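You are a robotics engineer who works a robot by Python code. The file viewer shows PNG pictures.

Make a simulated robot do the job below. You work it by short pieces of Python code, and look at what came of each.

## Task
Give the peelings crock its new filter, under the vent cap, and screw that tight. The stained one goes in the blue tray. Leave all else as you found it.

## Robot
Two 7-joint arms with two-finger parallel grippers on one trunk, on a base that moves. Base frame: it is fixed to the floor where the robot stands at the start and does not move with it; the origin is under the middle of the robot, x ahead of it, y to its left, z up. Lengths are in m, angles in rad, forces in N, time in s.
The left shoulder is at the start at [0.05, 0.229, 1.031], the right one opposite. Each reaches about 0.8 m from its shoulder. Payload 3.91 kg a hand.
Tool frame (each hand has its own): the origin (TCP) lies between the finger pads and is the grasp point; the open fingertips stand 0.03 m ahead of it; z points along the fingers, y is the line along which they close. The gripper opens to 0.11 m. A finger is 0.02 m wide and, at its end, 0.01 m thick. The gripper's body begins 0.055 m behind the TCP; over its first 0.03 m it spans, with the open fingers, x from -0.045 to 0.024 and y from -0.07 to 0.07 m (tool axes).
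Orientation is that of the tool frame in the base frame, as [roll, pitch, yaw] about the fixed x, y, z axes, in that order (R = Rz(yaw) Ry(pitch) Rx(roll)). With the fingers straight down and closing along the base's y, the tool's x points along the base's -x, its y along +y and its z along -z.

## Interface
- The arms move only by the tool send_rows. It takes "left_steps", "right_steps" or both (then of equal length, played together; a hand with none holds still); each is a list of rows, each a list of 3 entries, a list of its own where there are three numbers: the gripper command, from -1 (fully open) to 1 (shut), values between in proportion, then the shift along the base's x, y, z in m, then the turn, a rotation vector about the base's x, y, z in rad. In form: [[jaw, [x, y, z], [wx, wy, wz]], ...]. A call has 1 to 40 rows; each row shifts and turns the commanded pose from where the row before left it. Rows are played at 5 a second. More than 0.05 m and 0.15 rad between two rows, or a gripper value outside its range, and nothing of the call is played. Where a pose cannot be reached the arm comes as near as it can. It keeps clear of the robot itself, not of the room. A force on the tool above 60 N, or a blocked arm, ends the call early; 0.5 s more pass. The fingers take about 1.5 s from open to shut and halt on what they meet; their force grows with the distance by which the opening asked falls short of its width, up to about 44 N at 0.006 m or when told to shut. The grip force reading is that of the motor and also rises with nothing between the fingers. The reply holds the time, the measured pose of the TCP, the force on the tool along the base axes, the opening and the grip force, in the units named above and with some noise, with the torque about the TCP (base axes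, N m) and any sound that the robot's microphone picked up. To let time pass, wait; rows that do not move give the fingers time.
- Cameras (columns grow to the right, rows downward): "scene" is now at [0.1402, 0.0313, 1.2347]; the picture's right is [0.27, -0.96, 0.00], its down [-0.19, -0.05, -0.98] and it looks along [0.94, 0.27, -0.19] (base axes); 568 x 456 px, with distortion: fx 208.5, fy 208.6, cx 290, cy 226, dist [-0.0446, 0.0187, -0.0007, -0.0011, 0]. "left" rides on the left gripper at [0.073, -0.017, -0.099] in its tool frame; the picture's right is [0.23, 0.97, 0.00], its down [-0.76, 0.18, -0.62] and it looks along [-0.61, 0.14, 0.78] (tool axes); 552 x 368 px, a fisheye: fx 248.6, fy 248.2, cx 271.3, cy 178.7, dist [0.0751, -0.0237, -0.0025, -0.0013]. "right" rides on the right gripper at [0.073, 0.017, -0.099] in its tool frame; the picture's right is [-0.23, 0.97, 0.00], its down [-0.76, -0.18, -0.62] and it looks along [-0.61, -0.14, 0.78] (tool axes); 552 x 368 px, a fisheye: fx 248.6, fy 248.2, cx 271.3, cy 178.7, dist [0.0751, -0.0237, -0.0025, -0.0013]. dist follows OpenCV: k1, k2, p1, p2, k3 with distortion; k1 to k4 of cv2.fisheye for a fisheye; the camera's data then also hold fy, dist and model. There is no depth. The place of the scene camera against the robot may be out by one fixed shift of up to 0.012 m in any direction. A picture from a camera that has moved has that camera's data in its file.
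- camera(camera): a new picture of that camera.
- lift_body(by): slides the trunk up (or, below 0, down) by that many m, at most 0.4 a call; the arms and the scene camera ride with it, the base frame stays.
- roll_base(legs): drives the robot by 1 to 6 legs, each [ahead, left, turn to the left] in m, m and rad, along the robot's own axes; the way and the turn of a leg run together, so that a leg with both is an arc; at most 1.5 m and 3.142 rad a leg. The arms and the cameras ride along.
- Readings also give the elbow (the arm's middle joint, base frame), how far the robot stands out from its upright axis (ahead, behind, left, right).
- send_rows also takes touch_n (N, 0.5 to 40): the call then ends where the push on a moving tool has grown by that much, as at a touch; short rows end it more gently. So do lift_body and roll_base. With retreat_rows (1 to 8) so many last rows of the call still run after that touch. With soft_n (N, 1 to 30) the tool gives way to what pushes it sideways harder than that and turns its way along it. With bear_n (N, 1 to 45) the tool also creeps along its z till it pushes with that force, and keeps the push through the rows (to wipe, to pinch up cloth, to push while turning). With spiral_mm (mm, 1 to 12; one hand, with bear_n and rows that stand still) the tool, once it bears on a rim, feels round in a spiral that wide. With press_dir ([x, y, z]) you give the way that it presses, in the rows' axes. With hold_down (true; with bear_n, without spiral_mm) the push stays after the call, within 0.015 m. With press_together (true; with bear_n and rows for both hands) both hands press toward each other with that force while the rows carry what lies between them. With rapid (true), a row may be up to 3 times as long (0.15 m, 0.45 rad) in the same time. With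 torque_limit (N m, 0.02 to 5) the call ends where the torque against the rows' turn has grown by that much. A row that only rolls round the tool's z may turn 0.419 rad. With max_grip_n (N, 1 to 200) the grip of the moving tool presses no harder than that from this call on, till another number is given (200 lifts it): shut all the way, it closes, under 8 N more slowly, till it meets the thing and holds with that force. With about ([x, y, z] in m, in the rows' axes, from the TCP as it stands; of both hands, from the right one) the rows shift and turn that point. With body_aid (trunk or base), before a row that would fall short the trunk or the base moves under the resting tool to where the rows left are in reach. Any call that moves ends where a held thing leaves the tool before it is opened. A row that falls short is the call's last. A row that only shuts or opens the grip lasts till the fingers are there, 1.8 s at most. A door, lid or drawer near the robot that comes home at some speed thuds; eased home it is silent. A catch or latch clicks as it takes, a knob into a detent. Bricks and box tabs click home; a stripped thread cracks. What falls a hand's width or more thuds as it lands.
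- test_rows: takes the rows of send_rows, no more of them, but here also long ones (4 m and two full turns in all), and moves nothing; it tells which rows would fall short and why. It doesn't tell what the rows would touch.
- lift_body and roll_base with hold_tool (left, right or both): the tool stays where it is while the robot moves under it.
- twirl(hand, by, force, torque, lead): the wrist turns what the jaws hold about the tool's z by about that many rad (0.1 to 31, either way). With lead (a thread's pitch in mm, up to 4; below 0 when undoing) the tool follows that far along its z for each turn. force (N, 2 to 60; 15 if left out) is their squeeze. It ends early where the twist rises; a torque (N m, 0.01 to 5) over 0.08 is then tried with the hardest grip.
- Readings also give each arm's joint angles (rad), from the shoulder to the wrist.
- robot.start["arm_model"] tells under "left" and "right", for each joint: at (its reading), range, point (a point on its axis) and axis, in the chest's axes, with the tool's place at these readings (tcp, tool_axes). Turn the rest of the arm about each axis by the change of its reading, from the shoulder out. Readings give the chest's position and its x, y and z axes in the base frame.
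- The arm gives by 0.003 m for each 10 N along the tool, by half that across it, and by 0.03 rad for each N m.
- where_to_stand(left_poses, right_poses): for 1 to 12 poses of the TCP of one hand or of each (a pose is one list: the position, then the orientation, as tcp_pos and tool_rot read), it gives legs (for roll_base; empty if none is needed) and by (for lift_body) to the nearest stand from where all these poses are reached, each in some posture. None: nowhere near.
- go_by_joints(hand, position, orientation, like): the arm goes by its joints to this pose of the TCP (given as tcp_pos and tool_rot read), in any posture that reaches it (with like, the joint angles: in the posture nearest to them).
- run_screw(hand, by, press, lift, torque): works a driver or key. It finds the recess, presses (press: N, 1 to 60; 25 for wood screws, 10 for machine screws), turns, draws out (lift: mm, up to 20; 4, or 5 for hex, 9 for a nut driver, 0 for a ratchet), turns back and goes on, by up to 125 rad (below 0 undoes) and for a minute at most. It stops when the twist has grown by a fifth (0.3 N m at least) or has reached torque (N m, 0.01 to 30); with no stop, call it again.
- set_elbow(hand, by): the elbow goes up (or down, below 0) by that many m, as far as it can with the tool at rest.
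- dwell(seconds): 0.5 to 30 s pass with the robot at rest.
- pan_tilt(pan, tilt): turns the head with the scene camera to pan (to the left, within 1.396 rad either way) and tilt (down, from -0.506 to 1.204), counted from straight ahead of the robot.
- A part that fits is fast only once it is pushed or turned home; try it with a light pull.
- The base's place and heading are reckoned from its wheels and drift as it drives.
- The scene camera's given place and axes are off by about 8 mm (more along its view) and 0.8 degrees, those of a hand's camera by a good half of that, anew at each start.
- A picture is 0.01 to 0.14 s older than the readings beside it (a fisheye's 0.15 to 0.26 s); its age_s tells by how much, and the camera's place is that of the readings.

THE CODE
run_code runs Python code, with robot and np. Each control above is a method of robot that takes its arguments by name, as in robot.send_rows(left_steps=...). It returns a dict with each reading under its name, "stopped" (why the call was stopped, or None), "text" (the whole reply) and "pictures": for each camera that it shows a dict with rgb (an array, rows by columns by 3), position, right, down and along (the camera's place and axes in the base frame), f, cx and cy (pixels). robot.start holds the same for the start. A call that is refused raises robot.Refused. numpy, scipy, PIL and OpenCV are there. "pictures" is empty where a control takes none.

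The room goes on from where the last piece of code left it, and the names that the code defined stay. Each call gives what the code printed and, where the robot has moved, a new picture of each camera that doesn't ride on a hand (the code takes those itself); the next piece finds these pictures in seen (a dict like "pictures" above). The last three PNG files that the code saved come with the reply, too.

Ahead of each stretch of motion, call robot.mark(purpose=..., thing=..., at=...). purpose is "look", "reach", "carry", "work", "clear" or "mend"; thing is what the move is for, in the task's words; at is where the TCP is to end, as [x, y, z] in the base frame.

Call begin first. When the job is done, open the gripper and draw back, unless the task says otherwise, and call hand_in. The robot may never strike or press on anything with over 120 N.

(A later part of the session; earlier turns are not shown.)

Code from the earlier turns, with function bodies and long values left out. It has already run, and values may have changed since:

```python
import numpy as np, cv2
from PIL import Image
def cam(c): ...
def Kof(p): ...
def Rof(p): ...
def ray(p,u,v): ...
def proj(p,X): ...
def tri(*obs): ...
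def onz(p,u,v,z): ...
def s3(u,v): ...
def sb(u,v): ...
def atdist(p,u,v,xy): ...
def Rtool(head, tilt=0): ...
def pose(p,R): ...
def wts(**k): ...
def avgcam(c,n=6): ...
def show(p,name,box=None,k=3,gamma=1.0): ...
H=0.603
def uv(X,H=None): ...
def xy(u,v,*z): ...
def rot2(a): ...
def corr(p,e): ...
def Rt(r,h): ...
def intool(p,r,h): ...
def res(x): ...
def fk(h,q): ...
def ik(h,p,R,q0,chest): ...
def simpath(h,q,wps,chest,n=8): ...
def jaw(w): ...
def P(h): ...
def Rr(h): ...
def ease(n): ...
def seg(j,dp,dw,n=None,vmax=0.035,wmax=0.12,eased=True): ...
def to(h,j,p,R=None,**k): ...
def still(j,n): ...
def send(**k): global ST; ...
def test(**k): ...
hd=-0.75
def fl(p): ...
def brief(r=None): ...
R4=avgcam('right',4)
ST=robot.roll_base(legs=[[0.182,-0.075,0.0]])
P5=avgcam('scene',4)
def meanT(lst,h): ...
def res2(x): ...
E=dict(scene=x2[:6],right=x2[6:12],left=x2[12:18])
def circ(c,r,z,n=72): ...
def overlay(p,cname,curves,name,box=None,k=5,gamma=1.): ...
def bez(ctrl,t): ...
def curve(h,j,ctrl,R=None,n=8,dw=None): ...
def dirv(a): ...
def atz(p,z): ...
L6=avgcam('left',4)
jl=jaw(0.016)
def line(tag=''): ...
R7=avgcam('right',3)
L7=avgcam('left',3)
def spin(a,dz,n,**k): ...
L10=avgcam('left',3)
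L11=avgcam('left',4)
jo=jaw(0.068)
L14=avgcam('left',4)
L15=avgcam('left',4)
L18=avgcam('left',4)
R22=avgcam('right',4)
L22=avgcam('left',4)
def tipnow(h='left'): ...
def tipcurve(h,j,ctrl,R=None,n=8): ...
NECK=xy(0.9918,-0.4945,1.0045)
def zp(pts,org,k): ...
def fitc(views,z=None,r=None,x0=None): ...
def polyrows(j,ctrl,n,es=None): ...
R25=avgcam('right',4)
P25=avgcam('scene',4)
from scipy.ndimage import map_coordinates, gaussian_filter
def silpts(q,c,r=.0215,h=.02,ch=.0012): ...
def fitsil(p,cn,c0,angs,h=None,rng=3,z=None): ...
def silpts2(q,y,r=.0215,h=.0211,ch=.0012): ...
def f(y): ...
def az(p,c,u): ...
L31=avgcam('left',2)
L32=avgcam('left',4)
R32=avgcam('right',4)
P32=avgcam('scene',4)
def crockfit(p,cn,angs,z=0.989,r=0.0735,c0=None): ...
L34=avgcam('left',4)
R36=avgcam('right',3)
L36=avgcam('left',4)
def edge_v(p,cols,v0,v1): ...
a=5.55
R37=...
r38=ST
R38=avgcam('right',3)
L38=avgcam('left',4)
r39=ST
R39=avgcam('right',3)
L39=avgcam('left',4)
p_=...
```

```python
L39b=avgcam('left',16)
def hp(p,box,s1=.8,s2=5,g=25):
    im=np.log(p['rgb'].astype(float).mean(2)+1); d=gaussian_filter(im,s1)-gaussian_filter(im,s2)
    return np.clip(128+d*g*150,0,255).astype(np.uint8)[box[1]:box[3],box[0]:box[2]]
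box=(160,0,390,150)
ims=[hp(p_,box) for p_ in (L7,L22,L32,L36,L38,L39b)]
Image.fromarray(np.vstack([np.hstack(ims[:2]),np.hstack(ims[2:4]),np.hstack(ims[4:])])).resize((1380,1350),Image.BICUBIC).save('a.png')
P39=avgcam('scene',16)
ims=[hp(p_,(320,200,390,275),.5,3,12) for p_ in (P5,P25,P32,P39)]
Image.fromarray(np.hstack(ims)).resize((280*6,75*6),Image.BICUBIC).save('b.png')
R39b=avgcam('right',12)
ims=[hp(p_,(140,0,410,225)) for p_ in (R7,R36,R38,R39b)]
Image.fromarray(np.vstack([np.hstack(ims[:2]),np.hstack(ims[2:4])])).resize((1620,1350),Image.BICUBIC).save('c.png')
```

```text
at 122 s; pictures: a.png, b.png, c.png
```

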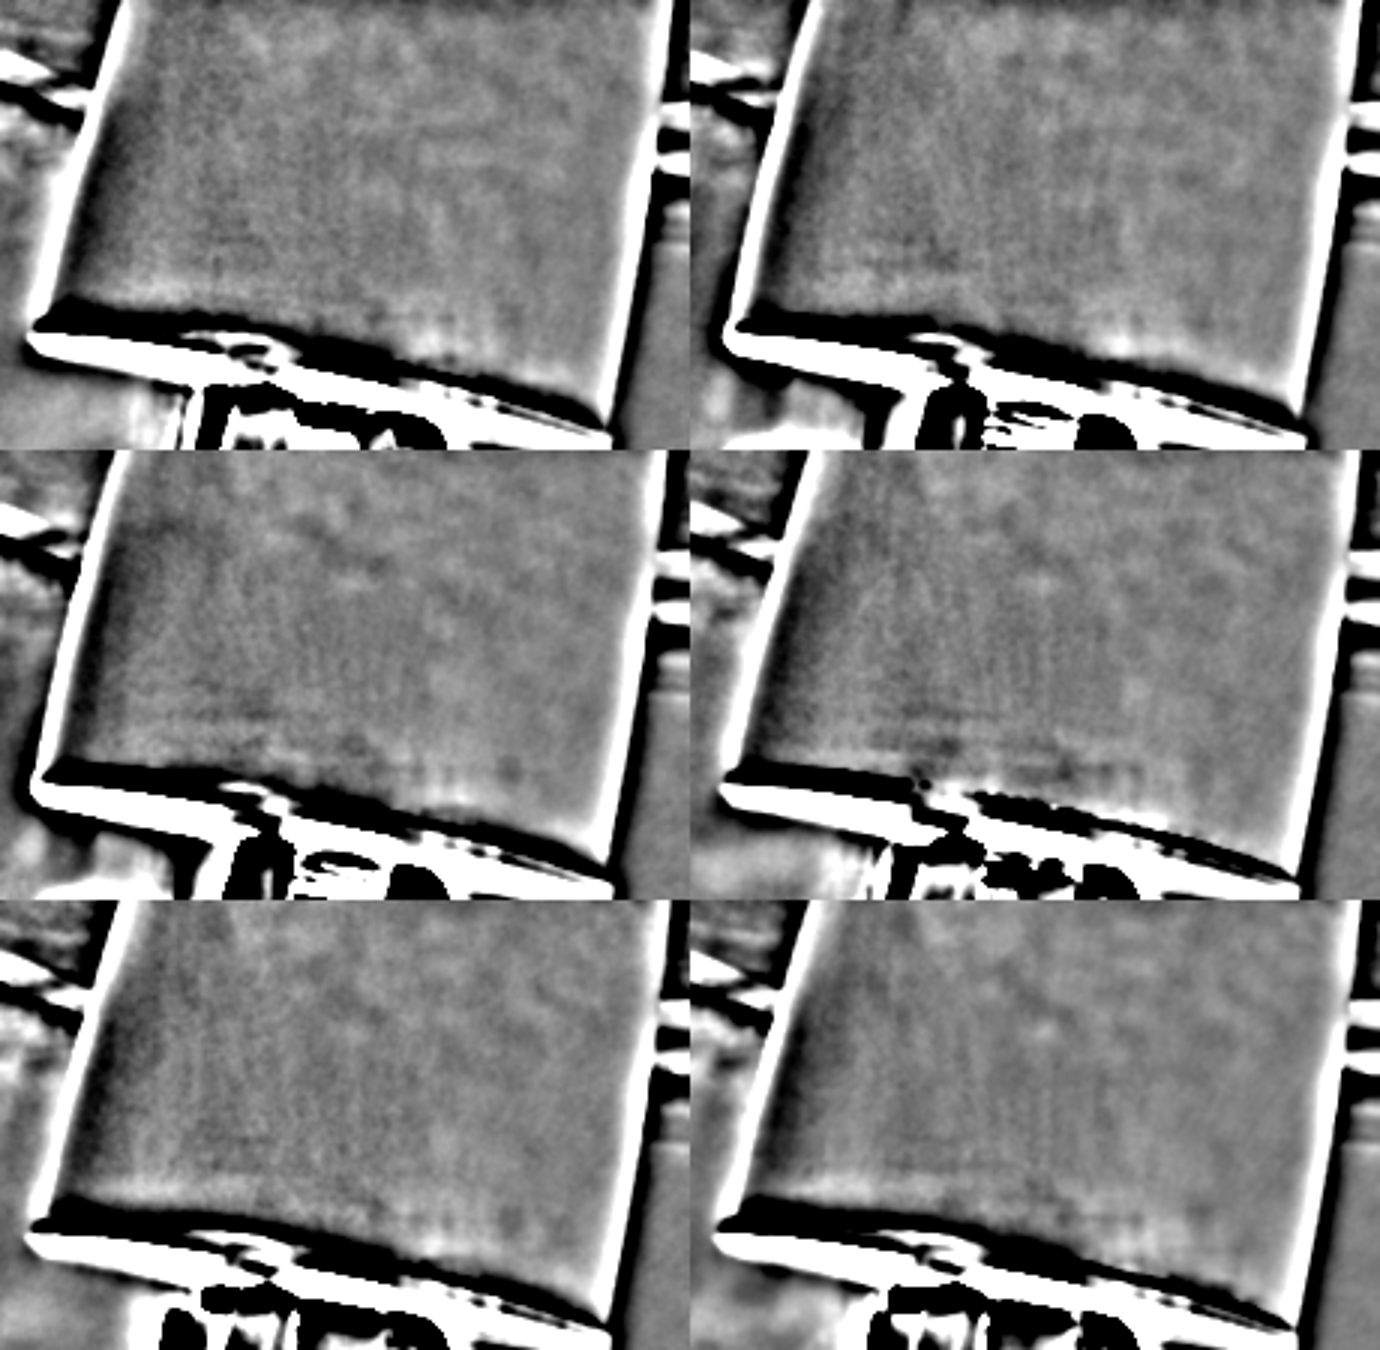

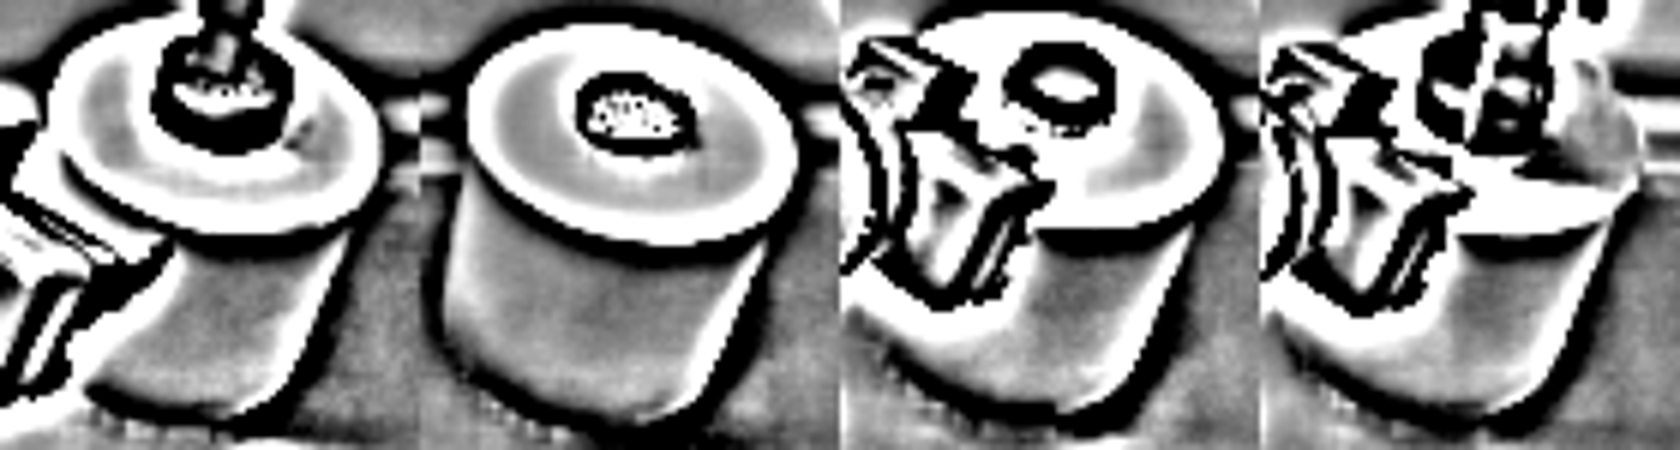

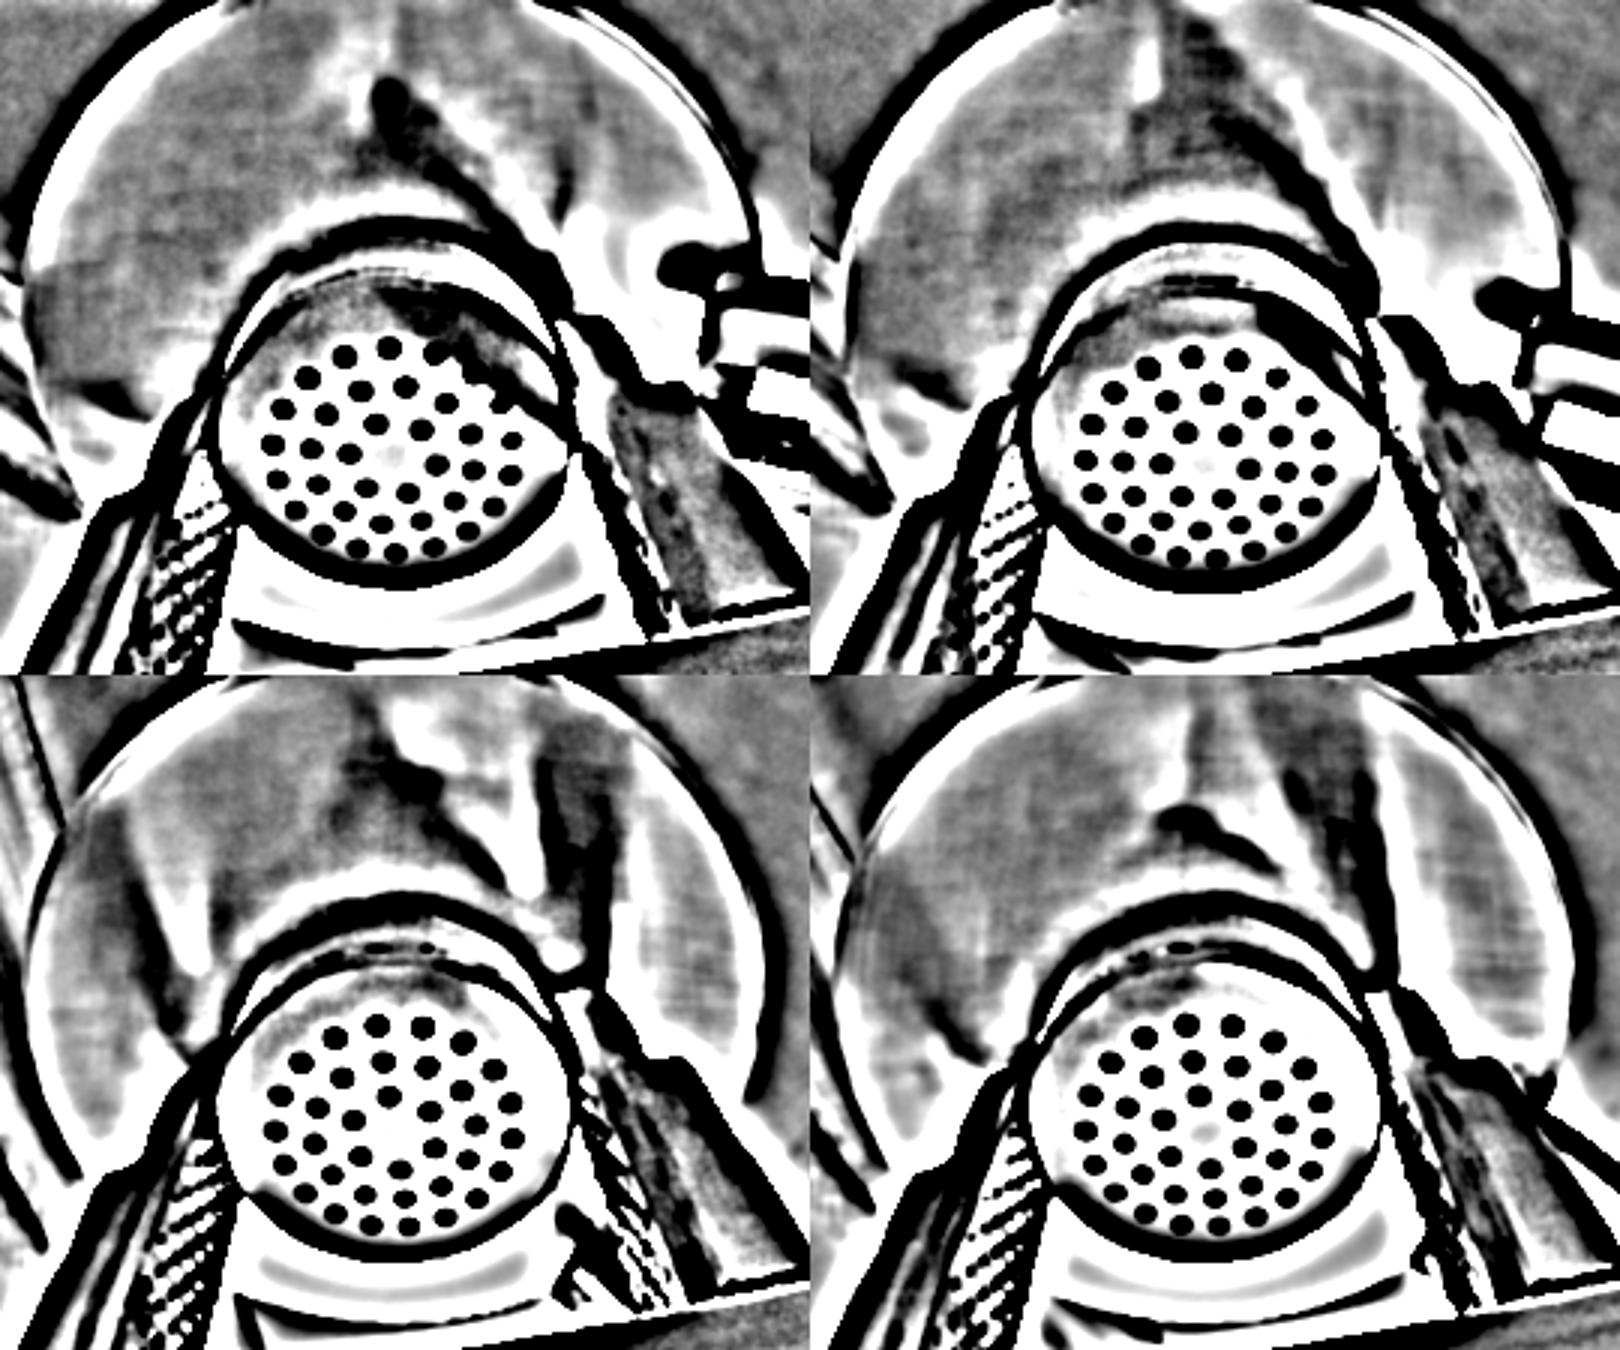

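```python
def bp(p,s1=1.3,s2=5):
    im=np.log(p['rgb'].astype(float).mean(2)+1); return (gaussian_filter(im,s1)-gaussian_filter(im,s2)).astype(np.float32)
def match(a,b):
    T=bp(a)[12:62,255:335]; S=bp(b)[0:95,225:365]
    m=cv2.matchTemplate(S,T,cv2.TM_CCOEFF_NORMED); i=np.unravel_index(m.argmax(),m.shape); return int(i[1]-30),int(i[0]-12),round(float(m.max()),2),round(float(m[12,30]),2)
for n,a,b in [('7-6',L7,L6),('32-31',L32,L31),('7-22',L7,L22),('22-32',L22,L32),('32-36',L32,L36),('36-38',L36,L38),('38-39',L38,L39b),('36-39',L36,L39b),('39-6',L39b,L6)]: print(n,match(a,b))
ims=[(255*(p_['rgb'][120:190,220:300]/255.)**.7).astype(np.uint8) for p_ in (L7,L36,L38,L39b)]
Image.fromarray(np.hstack(ims)).resize((320*5,70*5*2),Image.BICUBIC).save('a.png')
print([k for k in r39.keys()])
```

```text
7-6 (-7, 8, 0.28, -0.02)
32-31 (13, 26, 0.39, 0.24)
7-22 (0, -1, 0.73, 0.73)
22-32 (0, 2, 0.33, 0.29)
32-36 (0, -1, 0.71, 0.71)
36-38 (0, 0, 0.9, 0.9)
38-39 (0, 0, 0.92, 0.92)
36-39 (0, 0, 0.92, 0.92)
39-6 (-6, 19, 0.27, 0.08)
['stopped', 'text', 't', 'left_tcp_pos', 'left_tool_rot', 'left_force', 'left_still pressing with', 'left_ft_torque', 'left_gripper_width', 'left_grasp_force', 'left_joint angles', 'left_elbow', 'right_tcp_pos', 'right_tool_rot', 'right_force', 'right_ft_torque', 'right_gripper_width', 'right_grasp_force', 'right_joint angles', 'right_elbow', "right joints allow a turn about the tool's z of", 'trunk travel left (down, up)', 'robot x, y, heading', 'stands out', 'chest position', 'chest axes', 'head pan, tilt', 'stops so far', 'pictures']
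at 122 s; pictures: a.png
```

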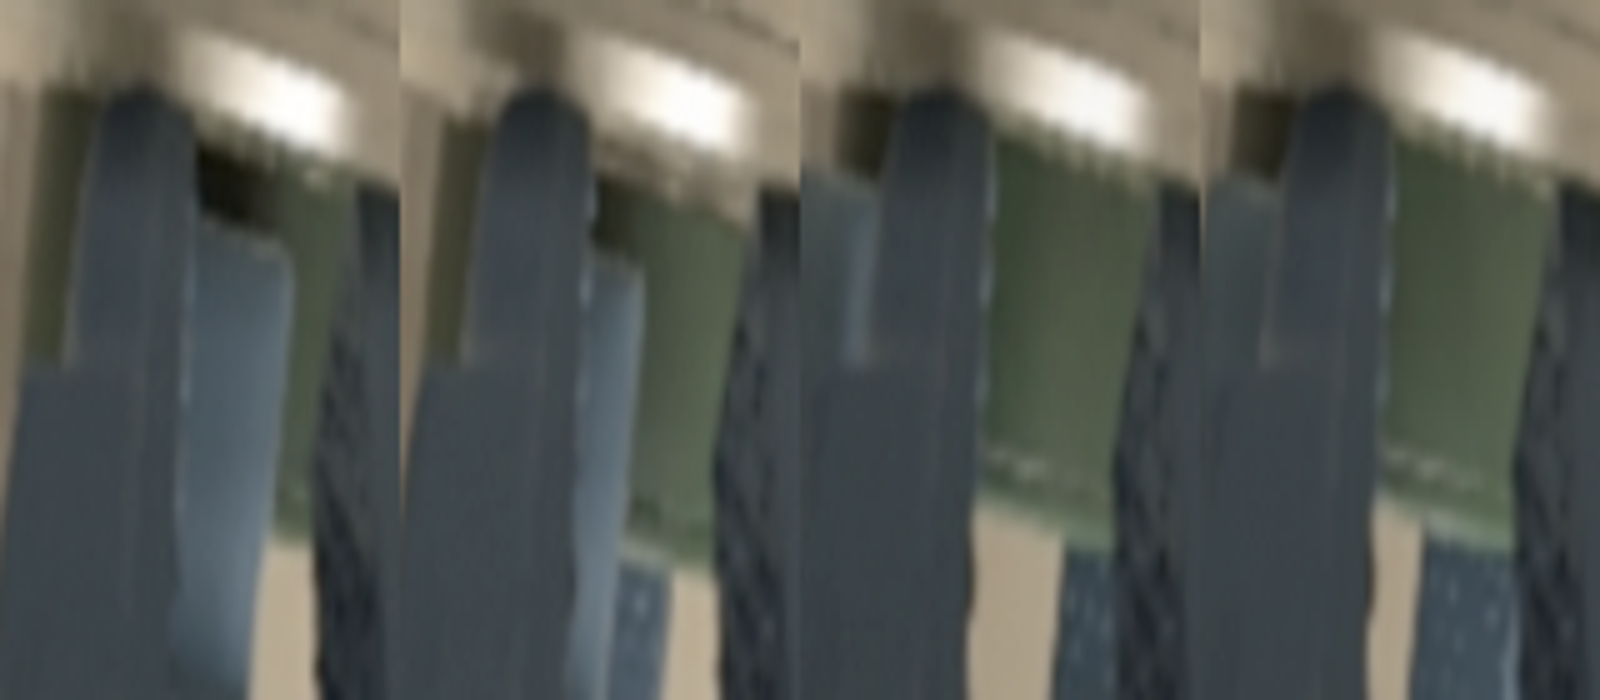

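```python
print(r39['left_still pressing with'])
send(right_steps=still(1,2)+[[1,[0,0,0],[0,0,-0.03]]]*4,bear_n=20,torque_limit=0.6); line('press'); r40=ST
print(ST['text'])
L40=avgcam('left',4); R40=avgcam('right',3)
show(R40,'a.png',k=2); show(L40,'b.png',(160,80,380,220),k=6,gamma=.7)
```

```text
18
press R [ 0.992  -0.4941  1.0298] q7 2.541 F [-1.2, -4.2, 17.8] T [-0.14, -0.04, 0.76] w 0.0585 43.6 | L [ 0.9301 -0.4396  1.0166] F [0.6, -0.2, 18.1] T [-0.13, -0.39, 0.0] 0.0166 None
t: 123.7
left_tcp_pos: [1.0154, 0.1654, 1.0166]
left_tool_rot: [3.133, 1.056, 2.985]
left_force: [0.6, -0.2, 18.1]
left_still pressing with: 18
left_ft_torque: [-0.13, -0.39, 0.0]
left_gripper_width: 0.0166
left_grasp_force: 0.2
left_joint angles: [1.374, 0.223, -1.728, 1.677, -2.784, 0.759, -1.885]
left_elbow: [0.6503, 0.4067, 1.168]
right_tcp_pos: [1.0973, 0.1556, 1.0298]
right_tool_rot: [-3.137, -0.003, -1.228]
right_force: [-1.2, -4.2, 17.8]
right_ft_torque: [-0.14, -0.04, 0.76]
right_gripper_width: 0.0585
right_grasp_force: 43.6
right_joint angles: [1.623, 0.499, -1.705, 1.206, -1.492, 1.485, 2.541]
right_elbow: [1.0024, -0.1258, 1.2403]
right joints allow a turn about the tool's z of: [0.349, -5.411]
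trunk travel left (down, up): [-0.448, 0.055]
robot x, y, heading: [0.5235, -0.0205, 0.612]
stands out: [0.631, 0.295, 0.334, 0.426]
chest position: [0.5204, -0.0256, 1.2283]
chest axes: [[0.8189, 0.5739, 0.0035], [-0.5739, 0.8189, -0.0007], [-0.0032, -0.0014, 1.0]]
head pan, tilt: [-0.002, 0.75]
stops so far: 1
at 124 s; pictures: scene, a.png, b.png
```

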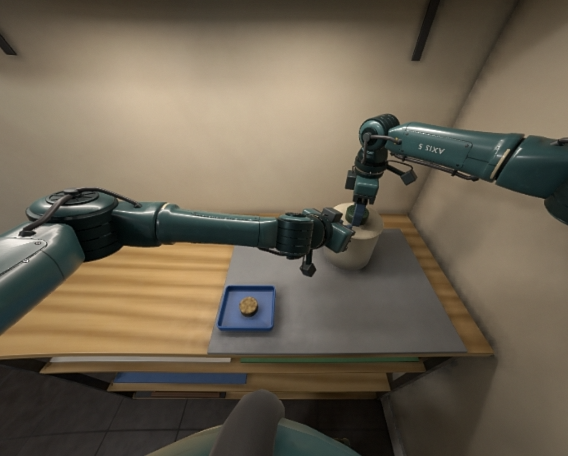

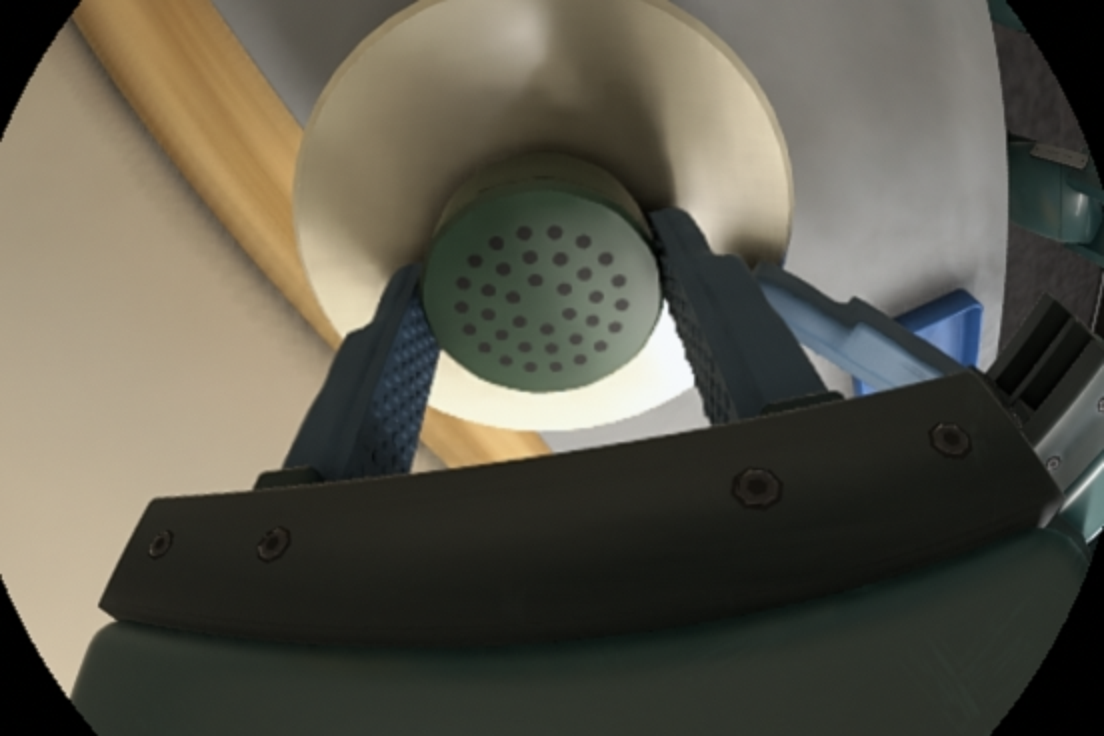

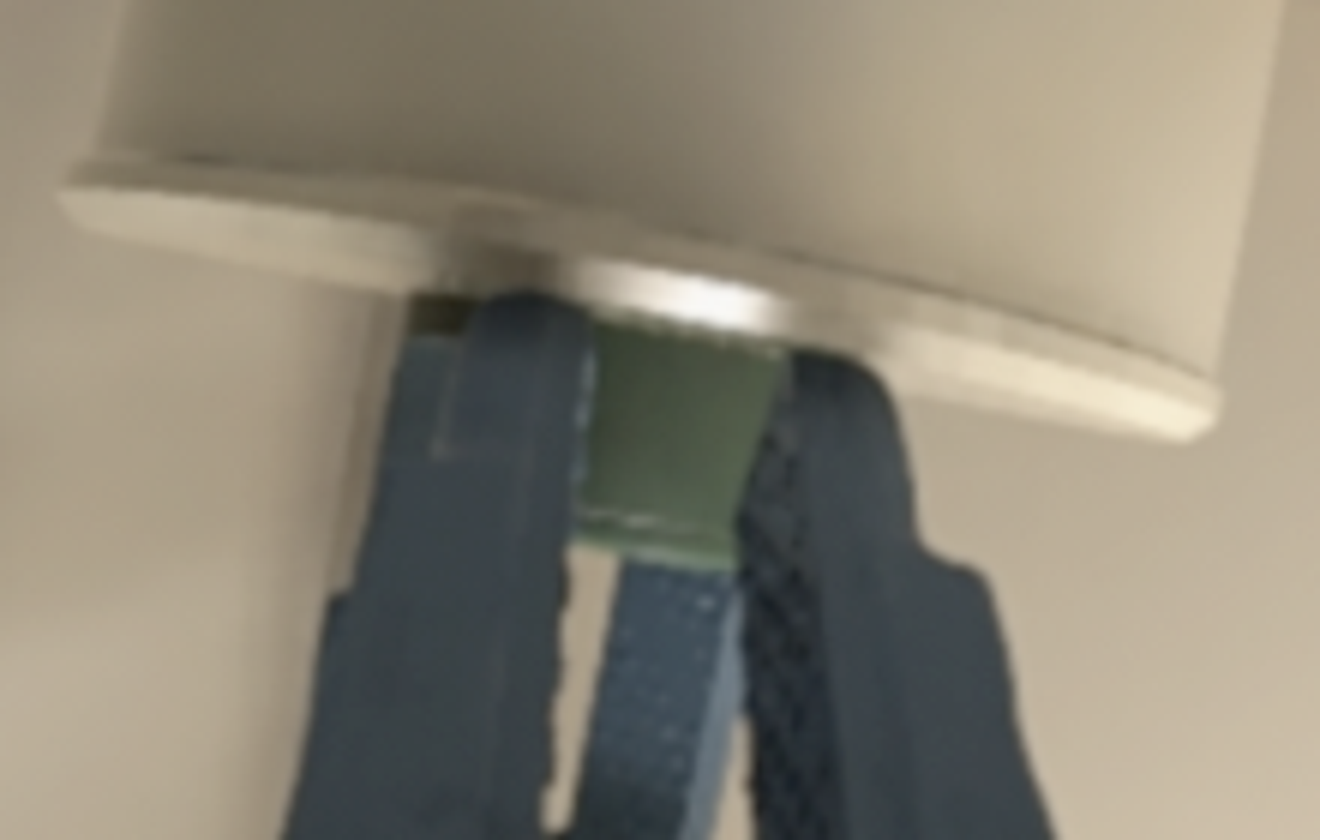

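```python
from scipy import ndimage as ndi
def holes(p,z=1.0195):
    im=p['rgb'].astype(float)[...,1]; d=gaussian_filter(im,5)-gaussian_filter(im,1); d=d/gaussian_filter(im,5)
    m=np.zeros(im.shape,bool); yy,xx=np.mgrid[:368,:552]; m[((xx-271)/48)**2+((yy-150)/40)**2<1]=True
    lab,n=ndi.label((d>.12)&m); cs=ndi.center_of_mass(d,lab,range(1,n+1)); q=corr(p,E['right'])
    X=np.array([onz(q,c[1],c[0],z)[:2] for c in cs]); X=X-X.mean(0); r=np.linalg.norm(X,axis=1); a=np.arctan2(X[:,1],X[:,0])
    return n,round(float(np.angle(np.exp(6j*a[r<0.009]).sum())/6),3),round(float(np.angle(np.exp(18j*a[r>0.016]).sum())/18),3)
print([holes(p_) for p_ in (R38,R39b,R40)], 'hand yaw',[r_['right_tool_rot'][2] for r_ in (r38,r39,r40)])
def oncyl(p,cn,u,r=0.0705):
    o,d=ray(corr(p,E[cn]),*u); oc=o[:2]-NECK[:2]; a=d[:2]@d[:2]; b=2*oc@d[:2]; c=oc@oc-r*r
    t=(-b-np.sqrt(b*b-4*a*c))/2/a; X=o+t*d; w=uv(X-NECK); return X,np.degrees(np.arctan2(w[1],w[0]))
SP=[oncyl(R25,'right',u) for u in zp([(151,115),(181,168),(214,215)],(290,0),5)]; print(SP)
```

```text
[(36, 0.037, 0.038), (36, -0.168, -0.166), (36, -0.219, 0.131)] hand yaw [-0.91, -1.119, -1.228]
[(array([1.1448, 0.1031, 0.9084]), np.float64(-82.17272450164144)), (array([1.153 , 0.112 , 0.9068]), np.float64(-72.34432967015707)), (array([1.1609, 0.1247, 0.8925]), np.float64(-60.132419417170176))]
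at 124 s; pictures: none, as the robot has not moved
```

```python
send(right_steps=[[1,[0,0,0],[0,0,-0.04]]]*3+still(1,1),torque_limit=0.6); line('snug'); r41=ST
R41=avgcam('right',3)
print([holes(p_) for p_ in (R40,R41)], 'hand yaw',[r_['right_tool_rot'][2] for r_ in (r40,r41)])
```

```text
snug R [ 0.9909 -0.4937  1.028 ] q7 2.67 F [-0.6, -2.9, 14.7] T [-0.13, 0.02, 0.6] w 0.0585 43.9 | L [ 0.9302 -0.4395  1.0166] F [0.0, 0.0, 18.2] T [-0.11, -0.38, 0.0] 0.0166 None
[(36, -0.219, 0.131), (36, -0.24, 0.109)] hand yaw [-1.228, -1.358]
at 125 s; pictures: scene
```

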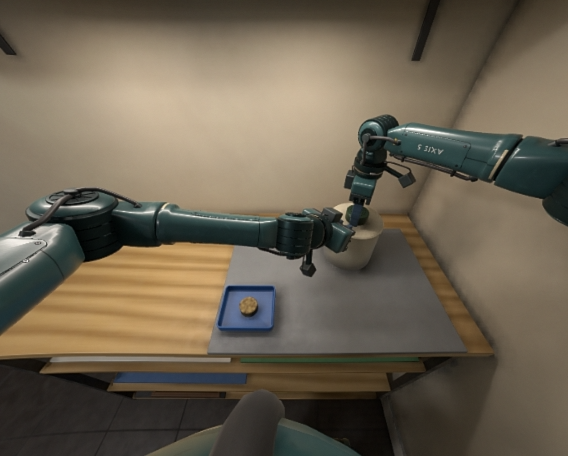

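```python
END=xy(1.03,-0.615,1.085)
robot.mark(purpose='clear',thing='vent cap',at=fl(END))
jw=jaw(0.09)
send(right_steps=[[1,[0,0,0.004],[0,0,0.015]]]+still(jaw(0.072),1)); line('open')
p0=P('right')
rs=curve('right',jaw(0.072),[atz(p0,1.07),atz(p0,1.10),END],None,n=10)
for r_ in rs[4:]: r_[0]=-1
test(right_steps=rs)
send(right_steps=rs+still(-1,2)); brief(); r42=ST
R42=avgcam('right',6); L42=avgcam('left',4)
overlay(R42,'right',[np.array([a[0] for a in SP])],'a.png',None,3,.7); show(L42,'b.png',(160,80,380,220),k=6,gamma=.7)
print(proj(corr(R42,E['right']),[a[0] for a in SP])*3)
```

```text
open R [ 0.9928 -0.4934  1.0248] q7 2.667 F [0.0, -0.5, 4.6] T [0.09, -0.26, -0.06] w 0.0721 0.0 | L [ 0.9325 -0.4391  1.0179] F [0.4, -0.6, 19.6] T [-0.17, -0.57, -0.03] 0.0166 None
every row is in reach
left uv [ 0.9326 -0.4389  1.0179] rot [3.134, 1.054, 2.986] F [-0.3, 0.4, 18.7] T [-0.11, -0.37, 0.0] w 0.0166 g 0.1 
   q [1.377, 0.225, -1.728, 1.679, -2.78, 0.759, -1.887] elbow [ 0.766  -0.0342  1.1663]
right uv [ 1.0292 -0.6171  1.0845] rot [3.141, 0.001, -1.357] F [0.1, -0.1, -0.6] T [-0.01, -0.02, 0.0] w 0.11 g 0.0 
   q [1.693, 0.576, -1.67, 0.897, -1.468, 1.611, 2.288] elbow [ 0.7416 -0.6964  1.2608]
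t 128.0 stopped None out [0.677, 0.295, 0.334, 0.44] chest [ 0.4175 -0.3158  1.2304] 0.612
>> right joints allow a turn about the tool's z of: [0.698, -5.236]
>> stops so far: 1
[[954.3798 281.5917]
 [930.5034 302.2108]
 [904.1487 319.4375]]
at 128 s; pictures: scene, a.png, b.png
```

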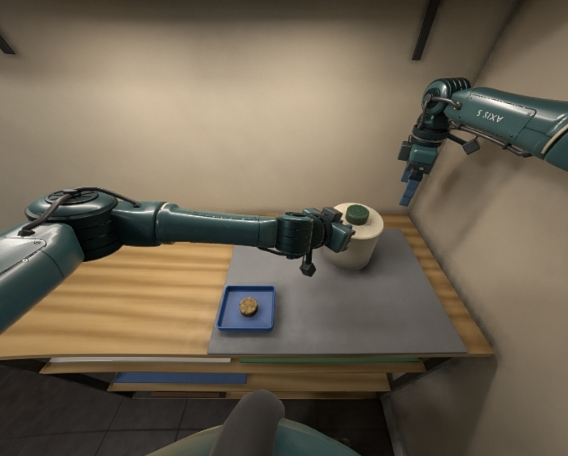

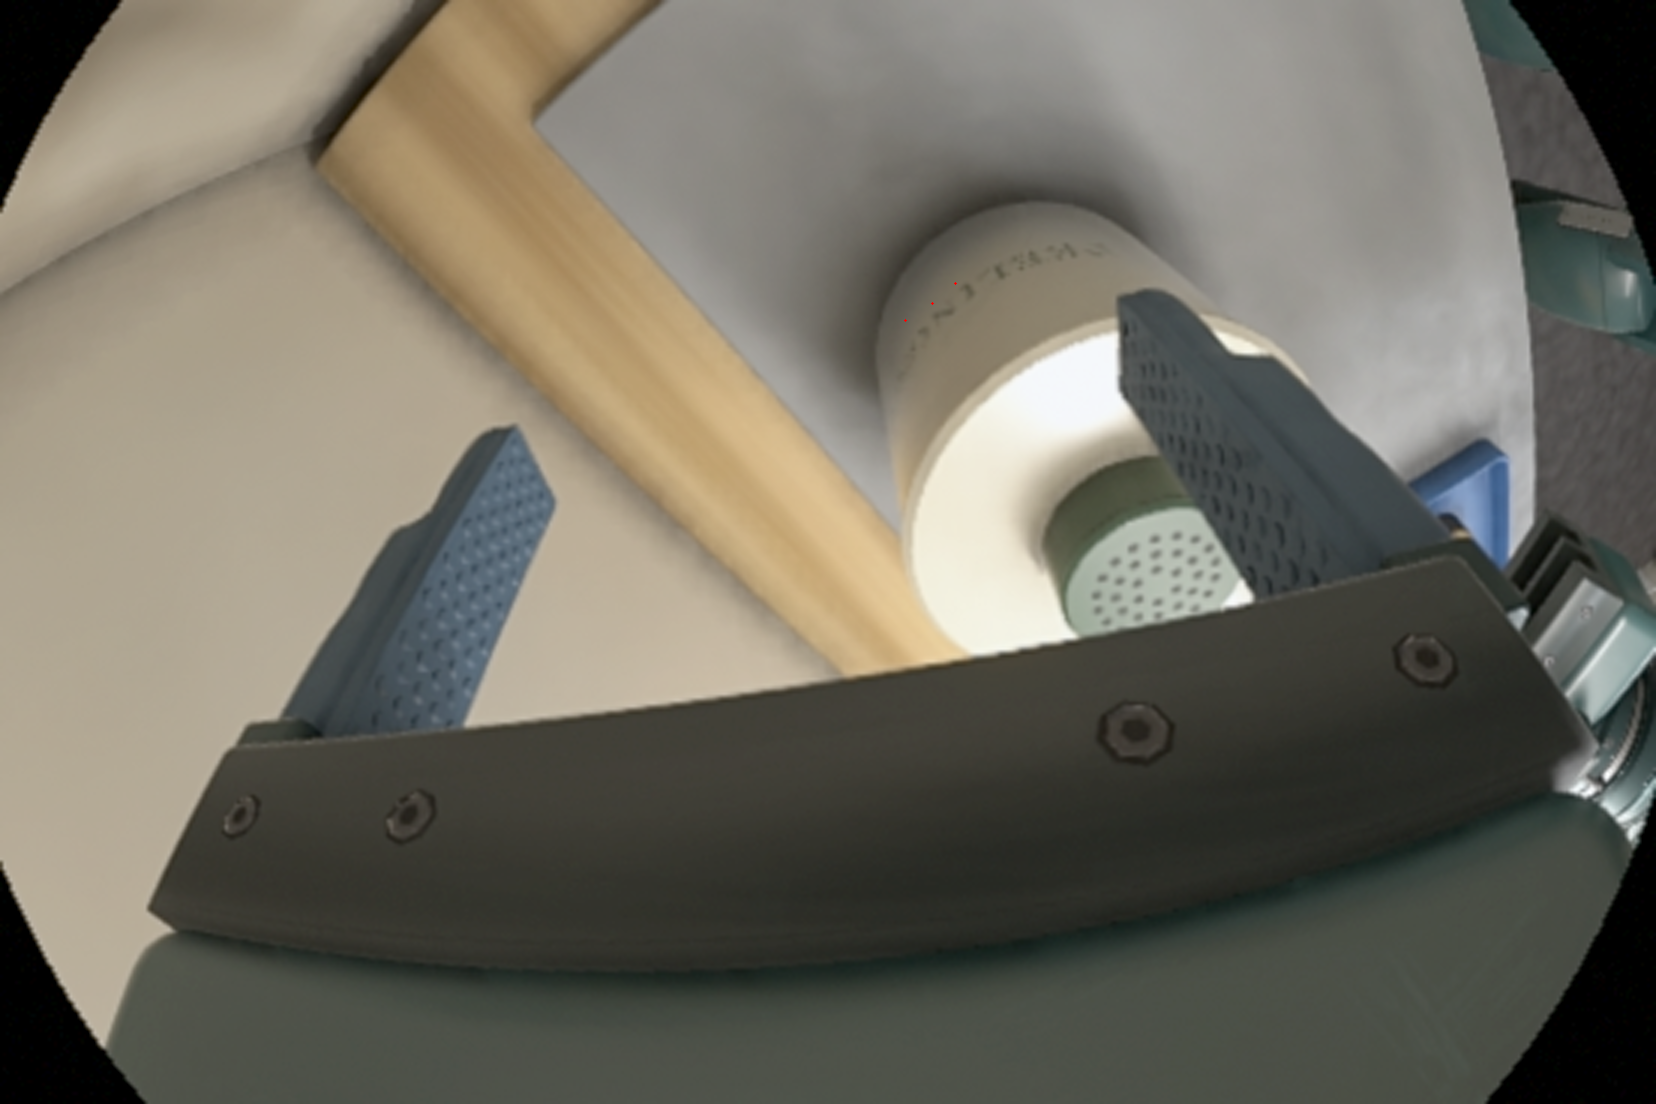

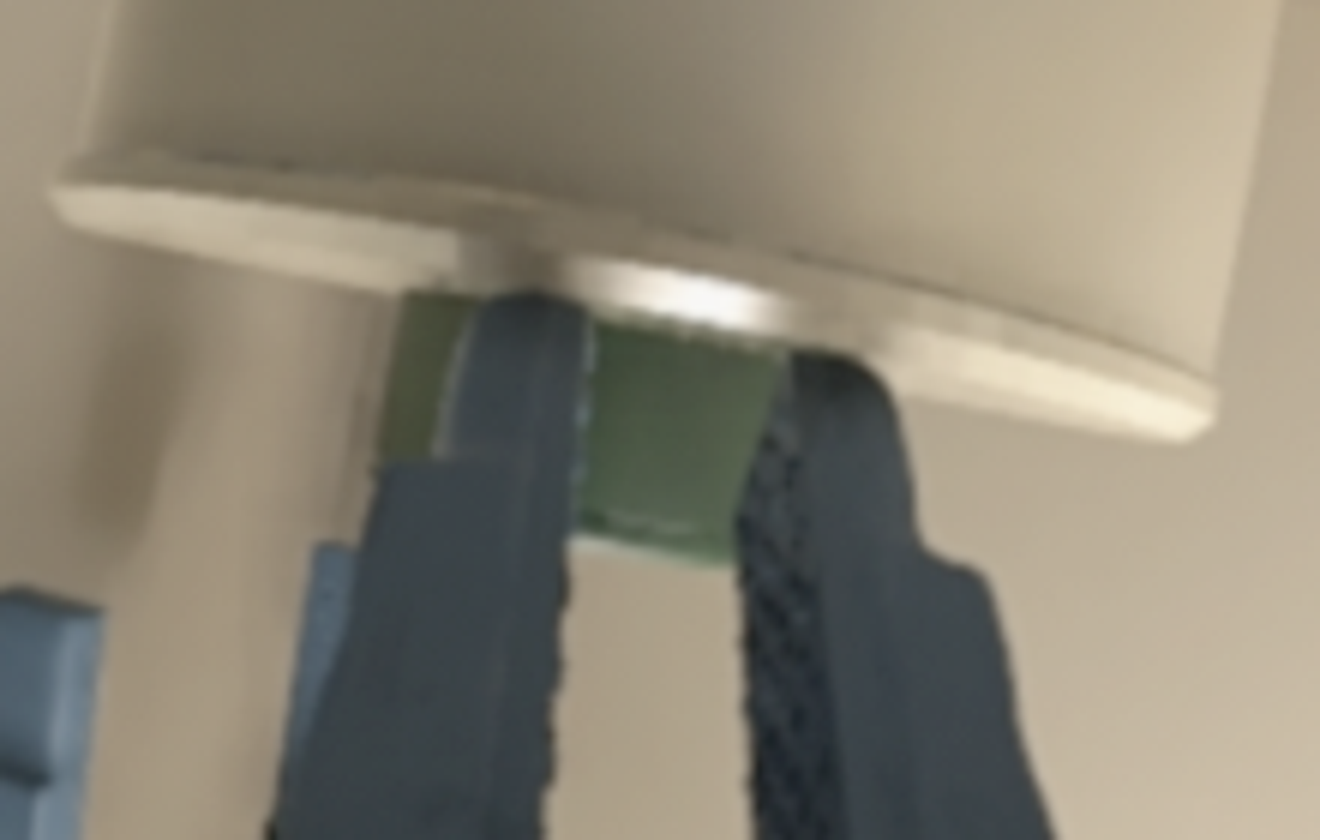

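```python
def unwrap(p,cn,r=0.0705,c=None):
    c=NECK if c is None else c
    a=np.radians(np.linspace(-200,0,600))+H; z=np.linspace(0.97,0.86,130); A_,Z=np.meshgrid(a,z)
    U=proj(corr(p,E[cn]),np.c_[c[0]+r*np.cos(A_.ravel()),c[1]+r*np.sin(A_.ravel()),Z.ravel()])
    im=np.log(p['rgb'].astype(float).mean(2)+1); im=im-ndi.median_filter(im,7)
    return np.clip(170+900*map_coordinates(im,[U[:,1],U[:,0]],order=3).reshape(A_.shape),0,255).astype(np.uint8)
P42=avgcam('scene',8)
Image.fromarray(np.vstack([unwrap(R4,'right'),unwrap(R22,'right'),unwrap(R25,'right'),unwrap(R32,'right'),unwrap(R42,'right')])).resize((1200,1300),Image.BICUBIC).save('a.png')
print([oncyl(R42,'right',s3(*u))[1] for u in [(1112,250),(897,378)]])
ims=[hp(p_,(295,0,365,70),.4,3,8) for p_ in (R22,R25,R32)]
Image.fromarray(np.hstack(ims)).resize((210*7,70*7),Image.BICUBIC).save('b.png')
show(R42,'c.png',(280,55,400,150),10,.8)
```

```text
[np.float64(-130.32772345150656), np.float64(-47.861409654462705)]
at 128 s; pictures: a.png, b.png, c.png
```

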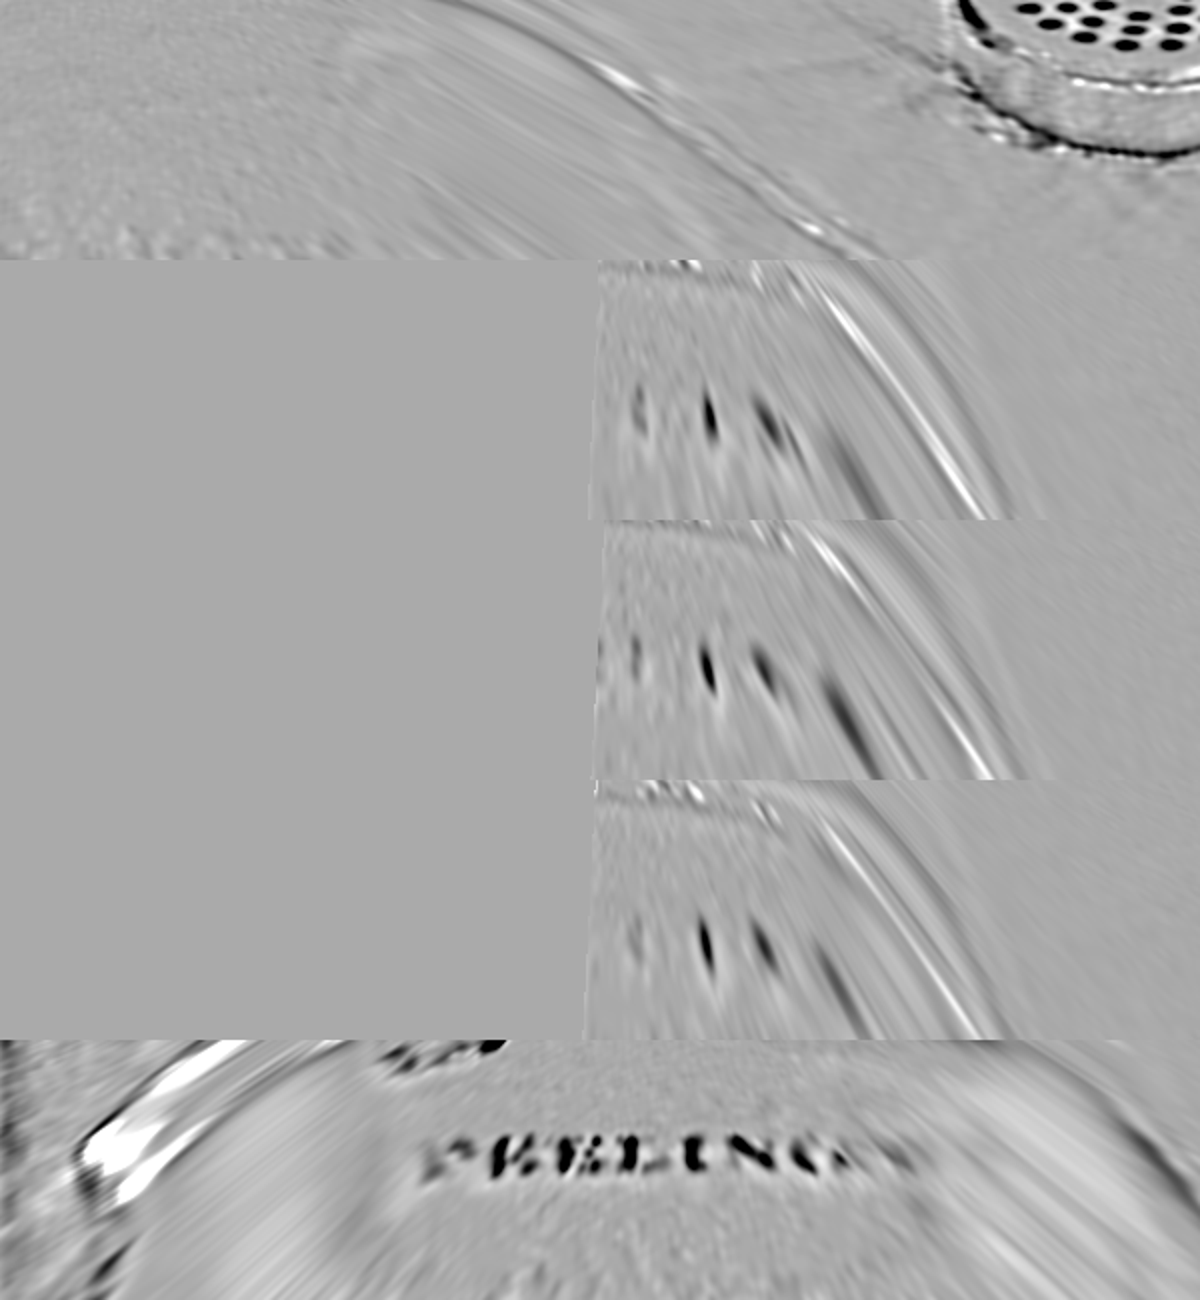

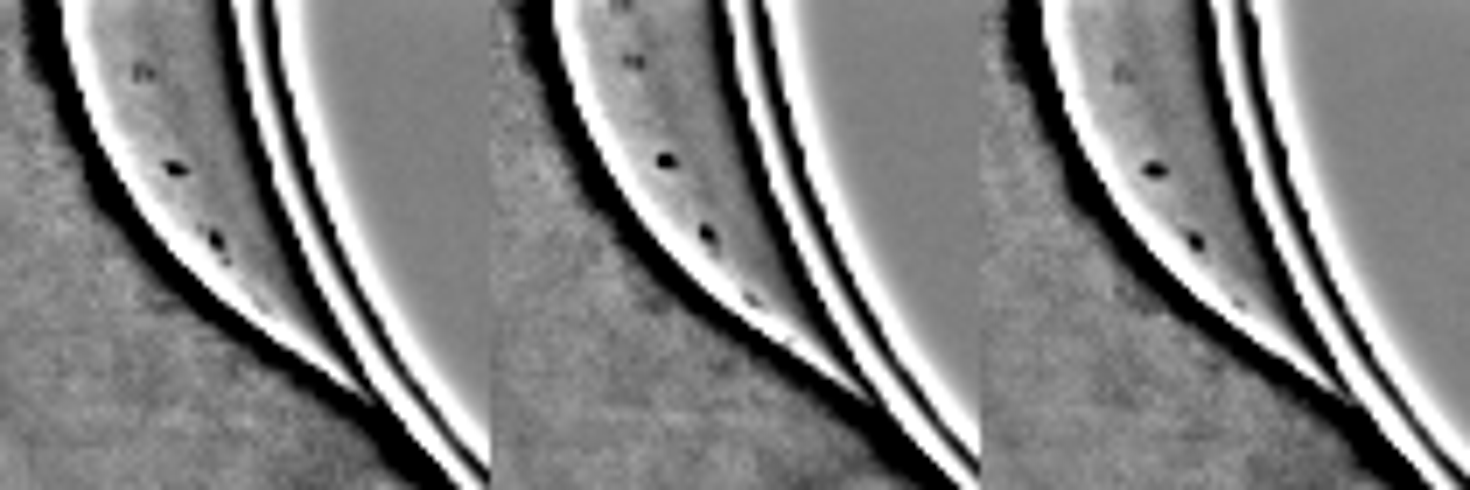

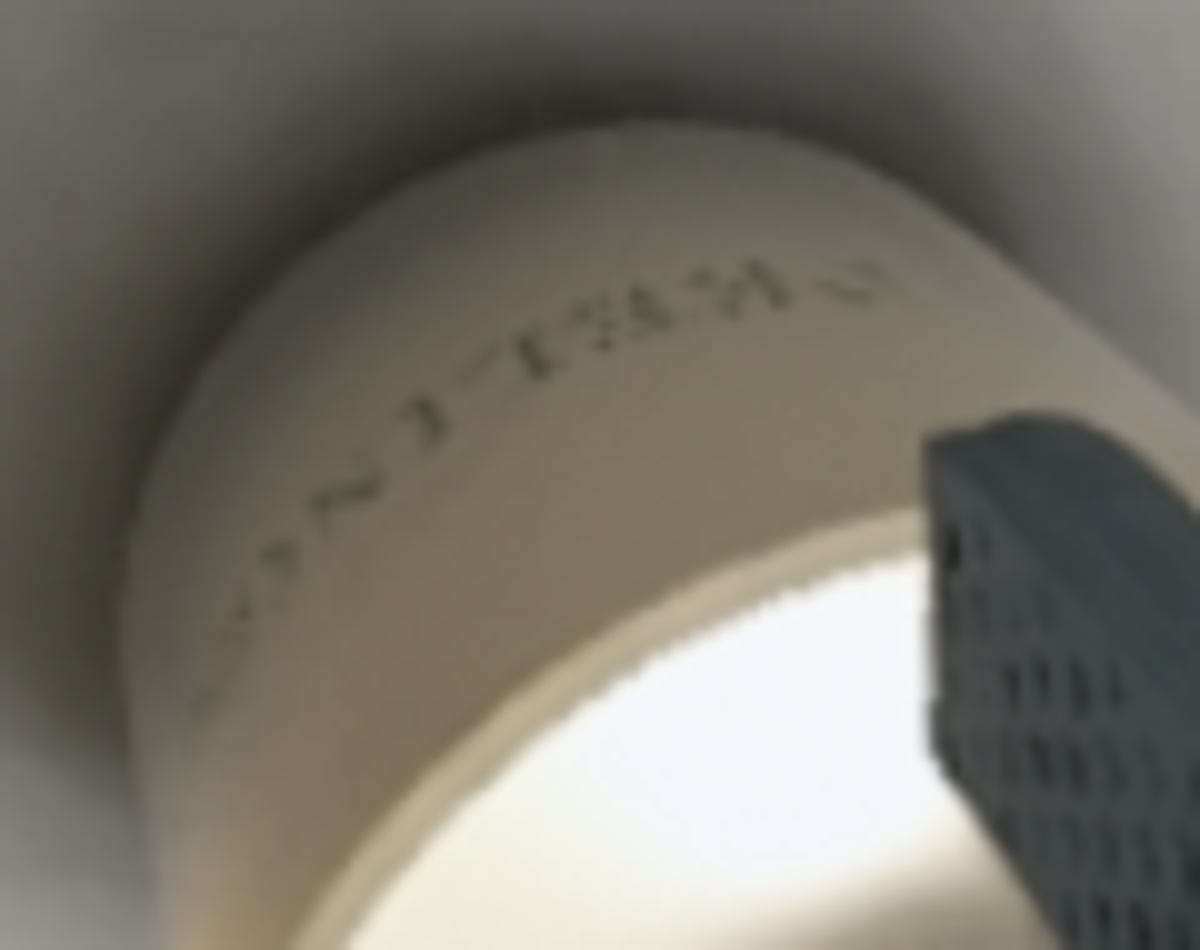

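```python
p0=P('left'); ENDL=p0-0.13*dirv(H+hd)+[0,0,0.08]
robot.mark(purpose='clear',thing='peelings crock',at=fl(ENDL-[0,0,0.012]))
ls=curve('left',jl,[p0+[0,0,0.04],p0+[0,0,0.07],ENDL],None,n=9)
for r_ in ls[3:]: r_[0]=-1
test(left_steps=ls)
send(left_steps=ls+still(-1,1)); brief()
R43=avgcam('right',4); L43=avgcam('left',4); P43=avgcam('scene',6)
cc=np.array([1.0973,0.1553])
hs=np.vstack([np.c_[cc[0]+r_*np.cos(-0.24+np.arange(n)*2*np.pi/n),cc[1]+r_*np.sin(-0.24+np.arange(n)*2*np.pi/n),np.full(n,1.0195)] for r_,n in[(.0072,6),(.0131,12),(.019,18)]])
overlay(R43,'right',[hs],'a.png',(280,55,450,225),7); show(L43,'b.png',None,2,.8); show(P43,'c.png',(190,170,480,370),5)
```

```text
every row is in reach
left uv [ 0.8369 -0.3491  1.0848] rot [-3.138, 1.029, 2.999] F [0.5, 0.3, 0.2] T [0.02, 0.01, 0.01] w 0.1097 g 0.0 
   q [1.508, 0.552, -1.689, 2.264, -2.688, 1.012, -1.834] elbow [0.7386 0.061  1.2095]
right uv [ 1.0313 -0.6184  1.0837] rot [3.139, 0.001, -1.362] F [-1.1, -0.2, -0.4] T [0.05, -0.01, 0.0] w 0.11 g 0.1 
   q [1.693, 0.576, -1.67, 0.899, -1.468, 1.611, 2.29] elbow [ 0.7389 -0.695   1.2618]
t 130.3 stopped None out [0.678, 0.295, 0.434, 0.441] chest [ 0.4185 -0.3177  1.2297] 0.612
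>> left joints allow a turn about the tool's z of: [1.745, -5.934]
>> stops so far: 1
at 130 s; pictures: scene, a.png, b.png, c.png
```

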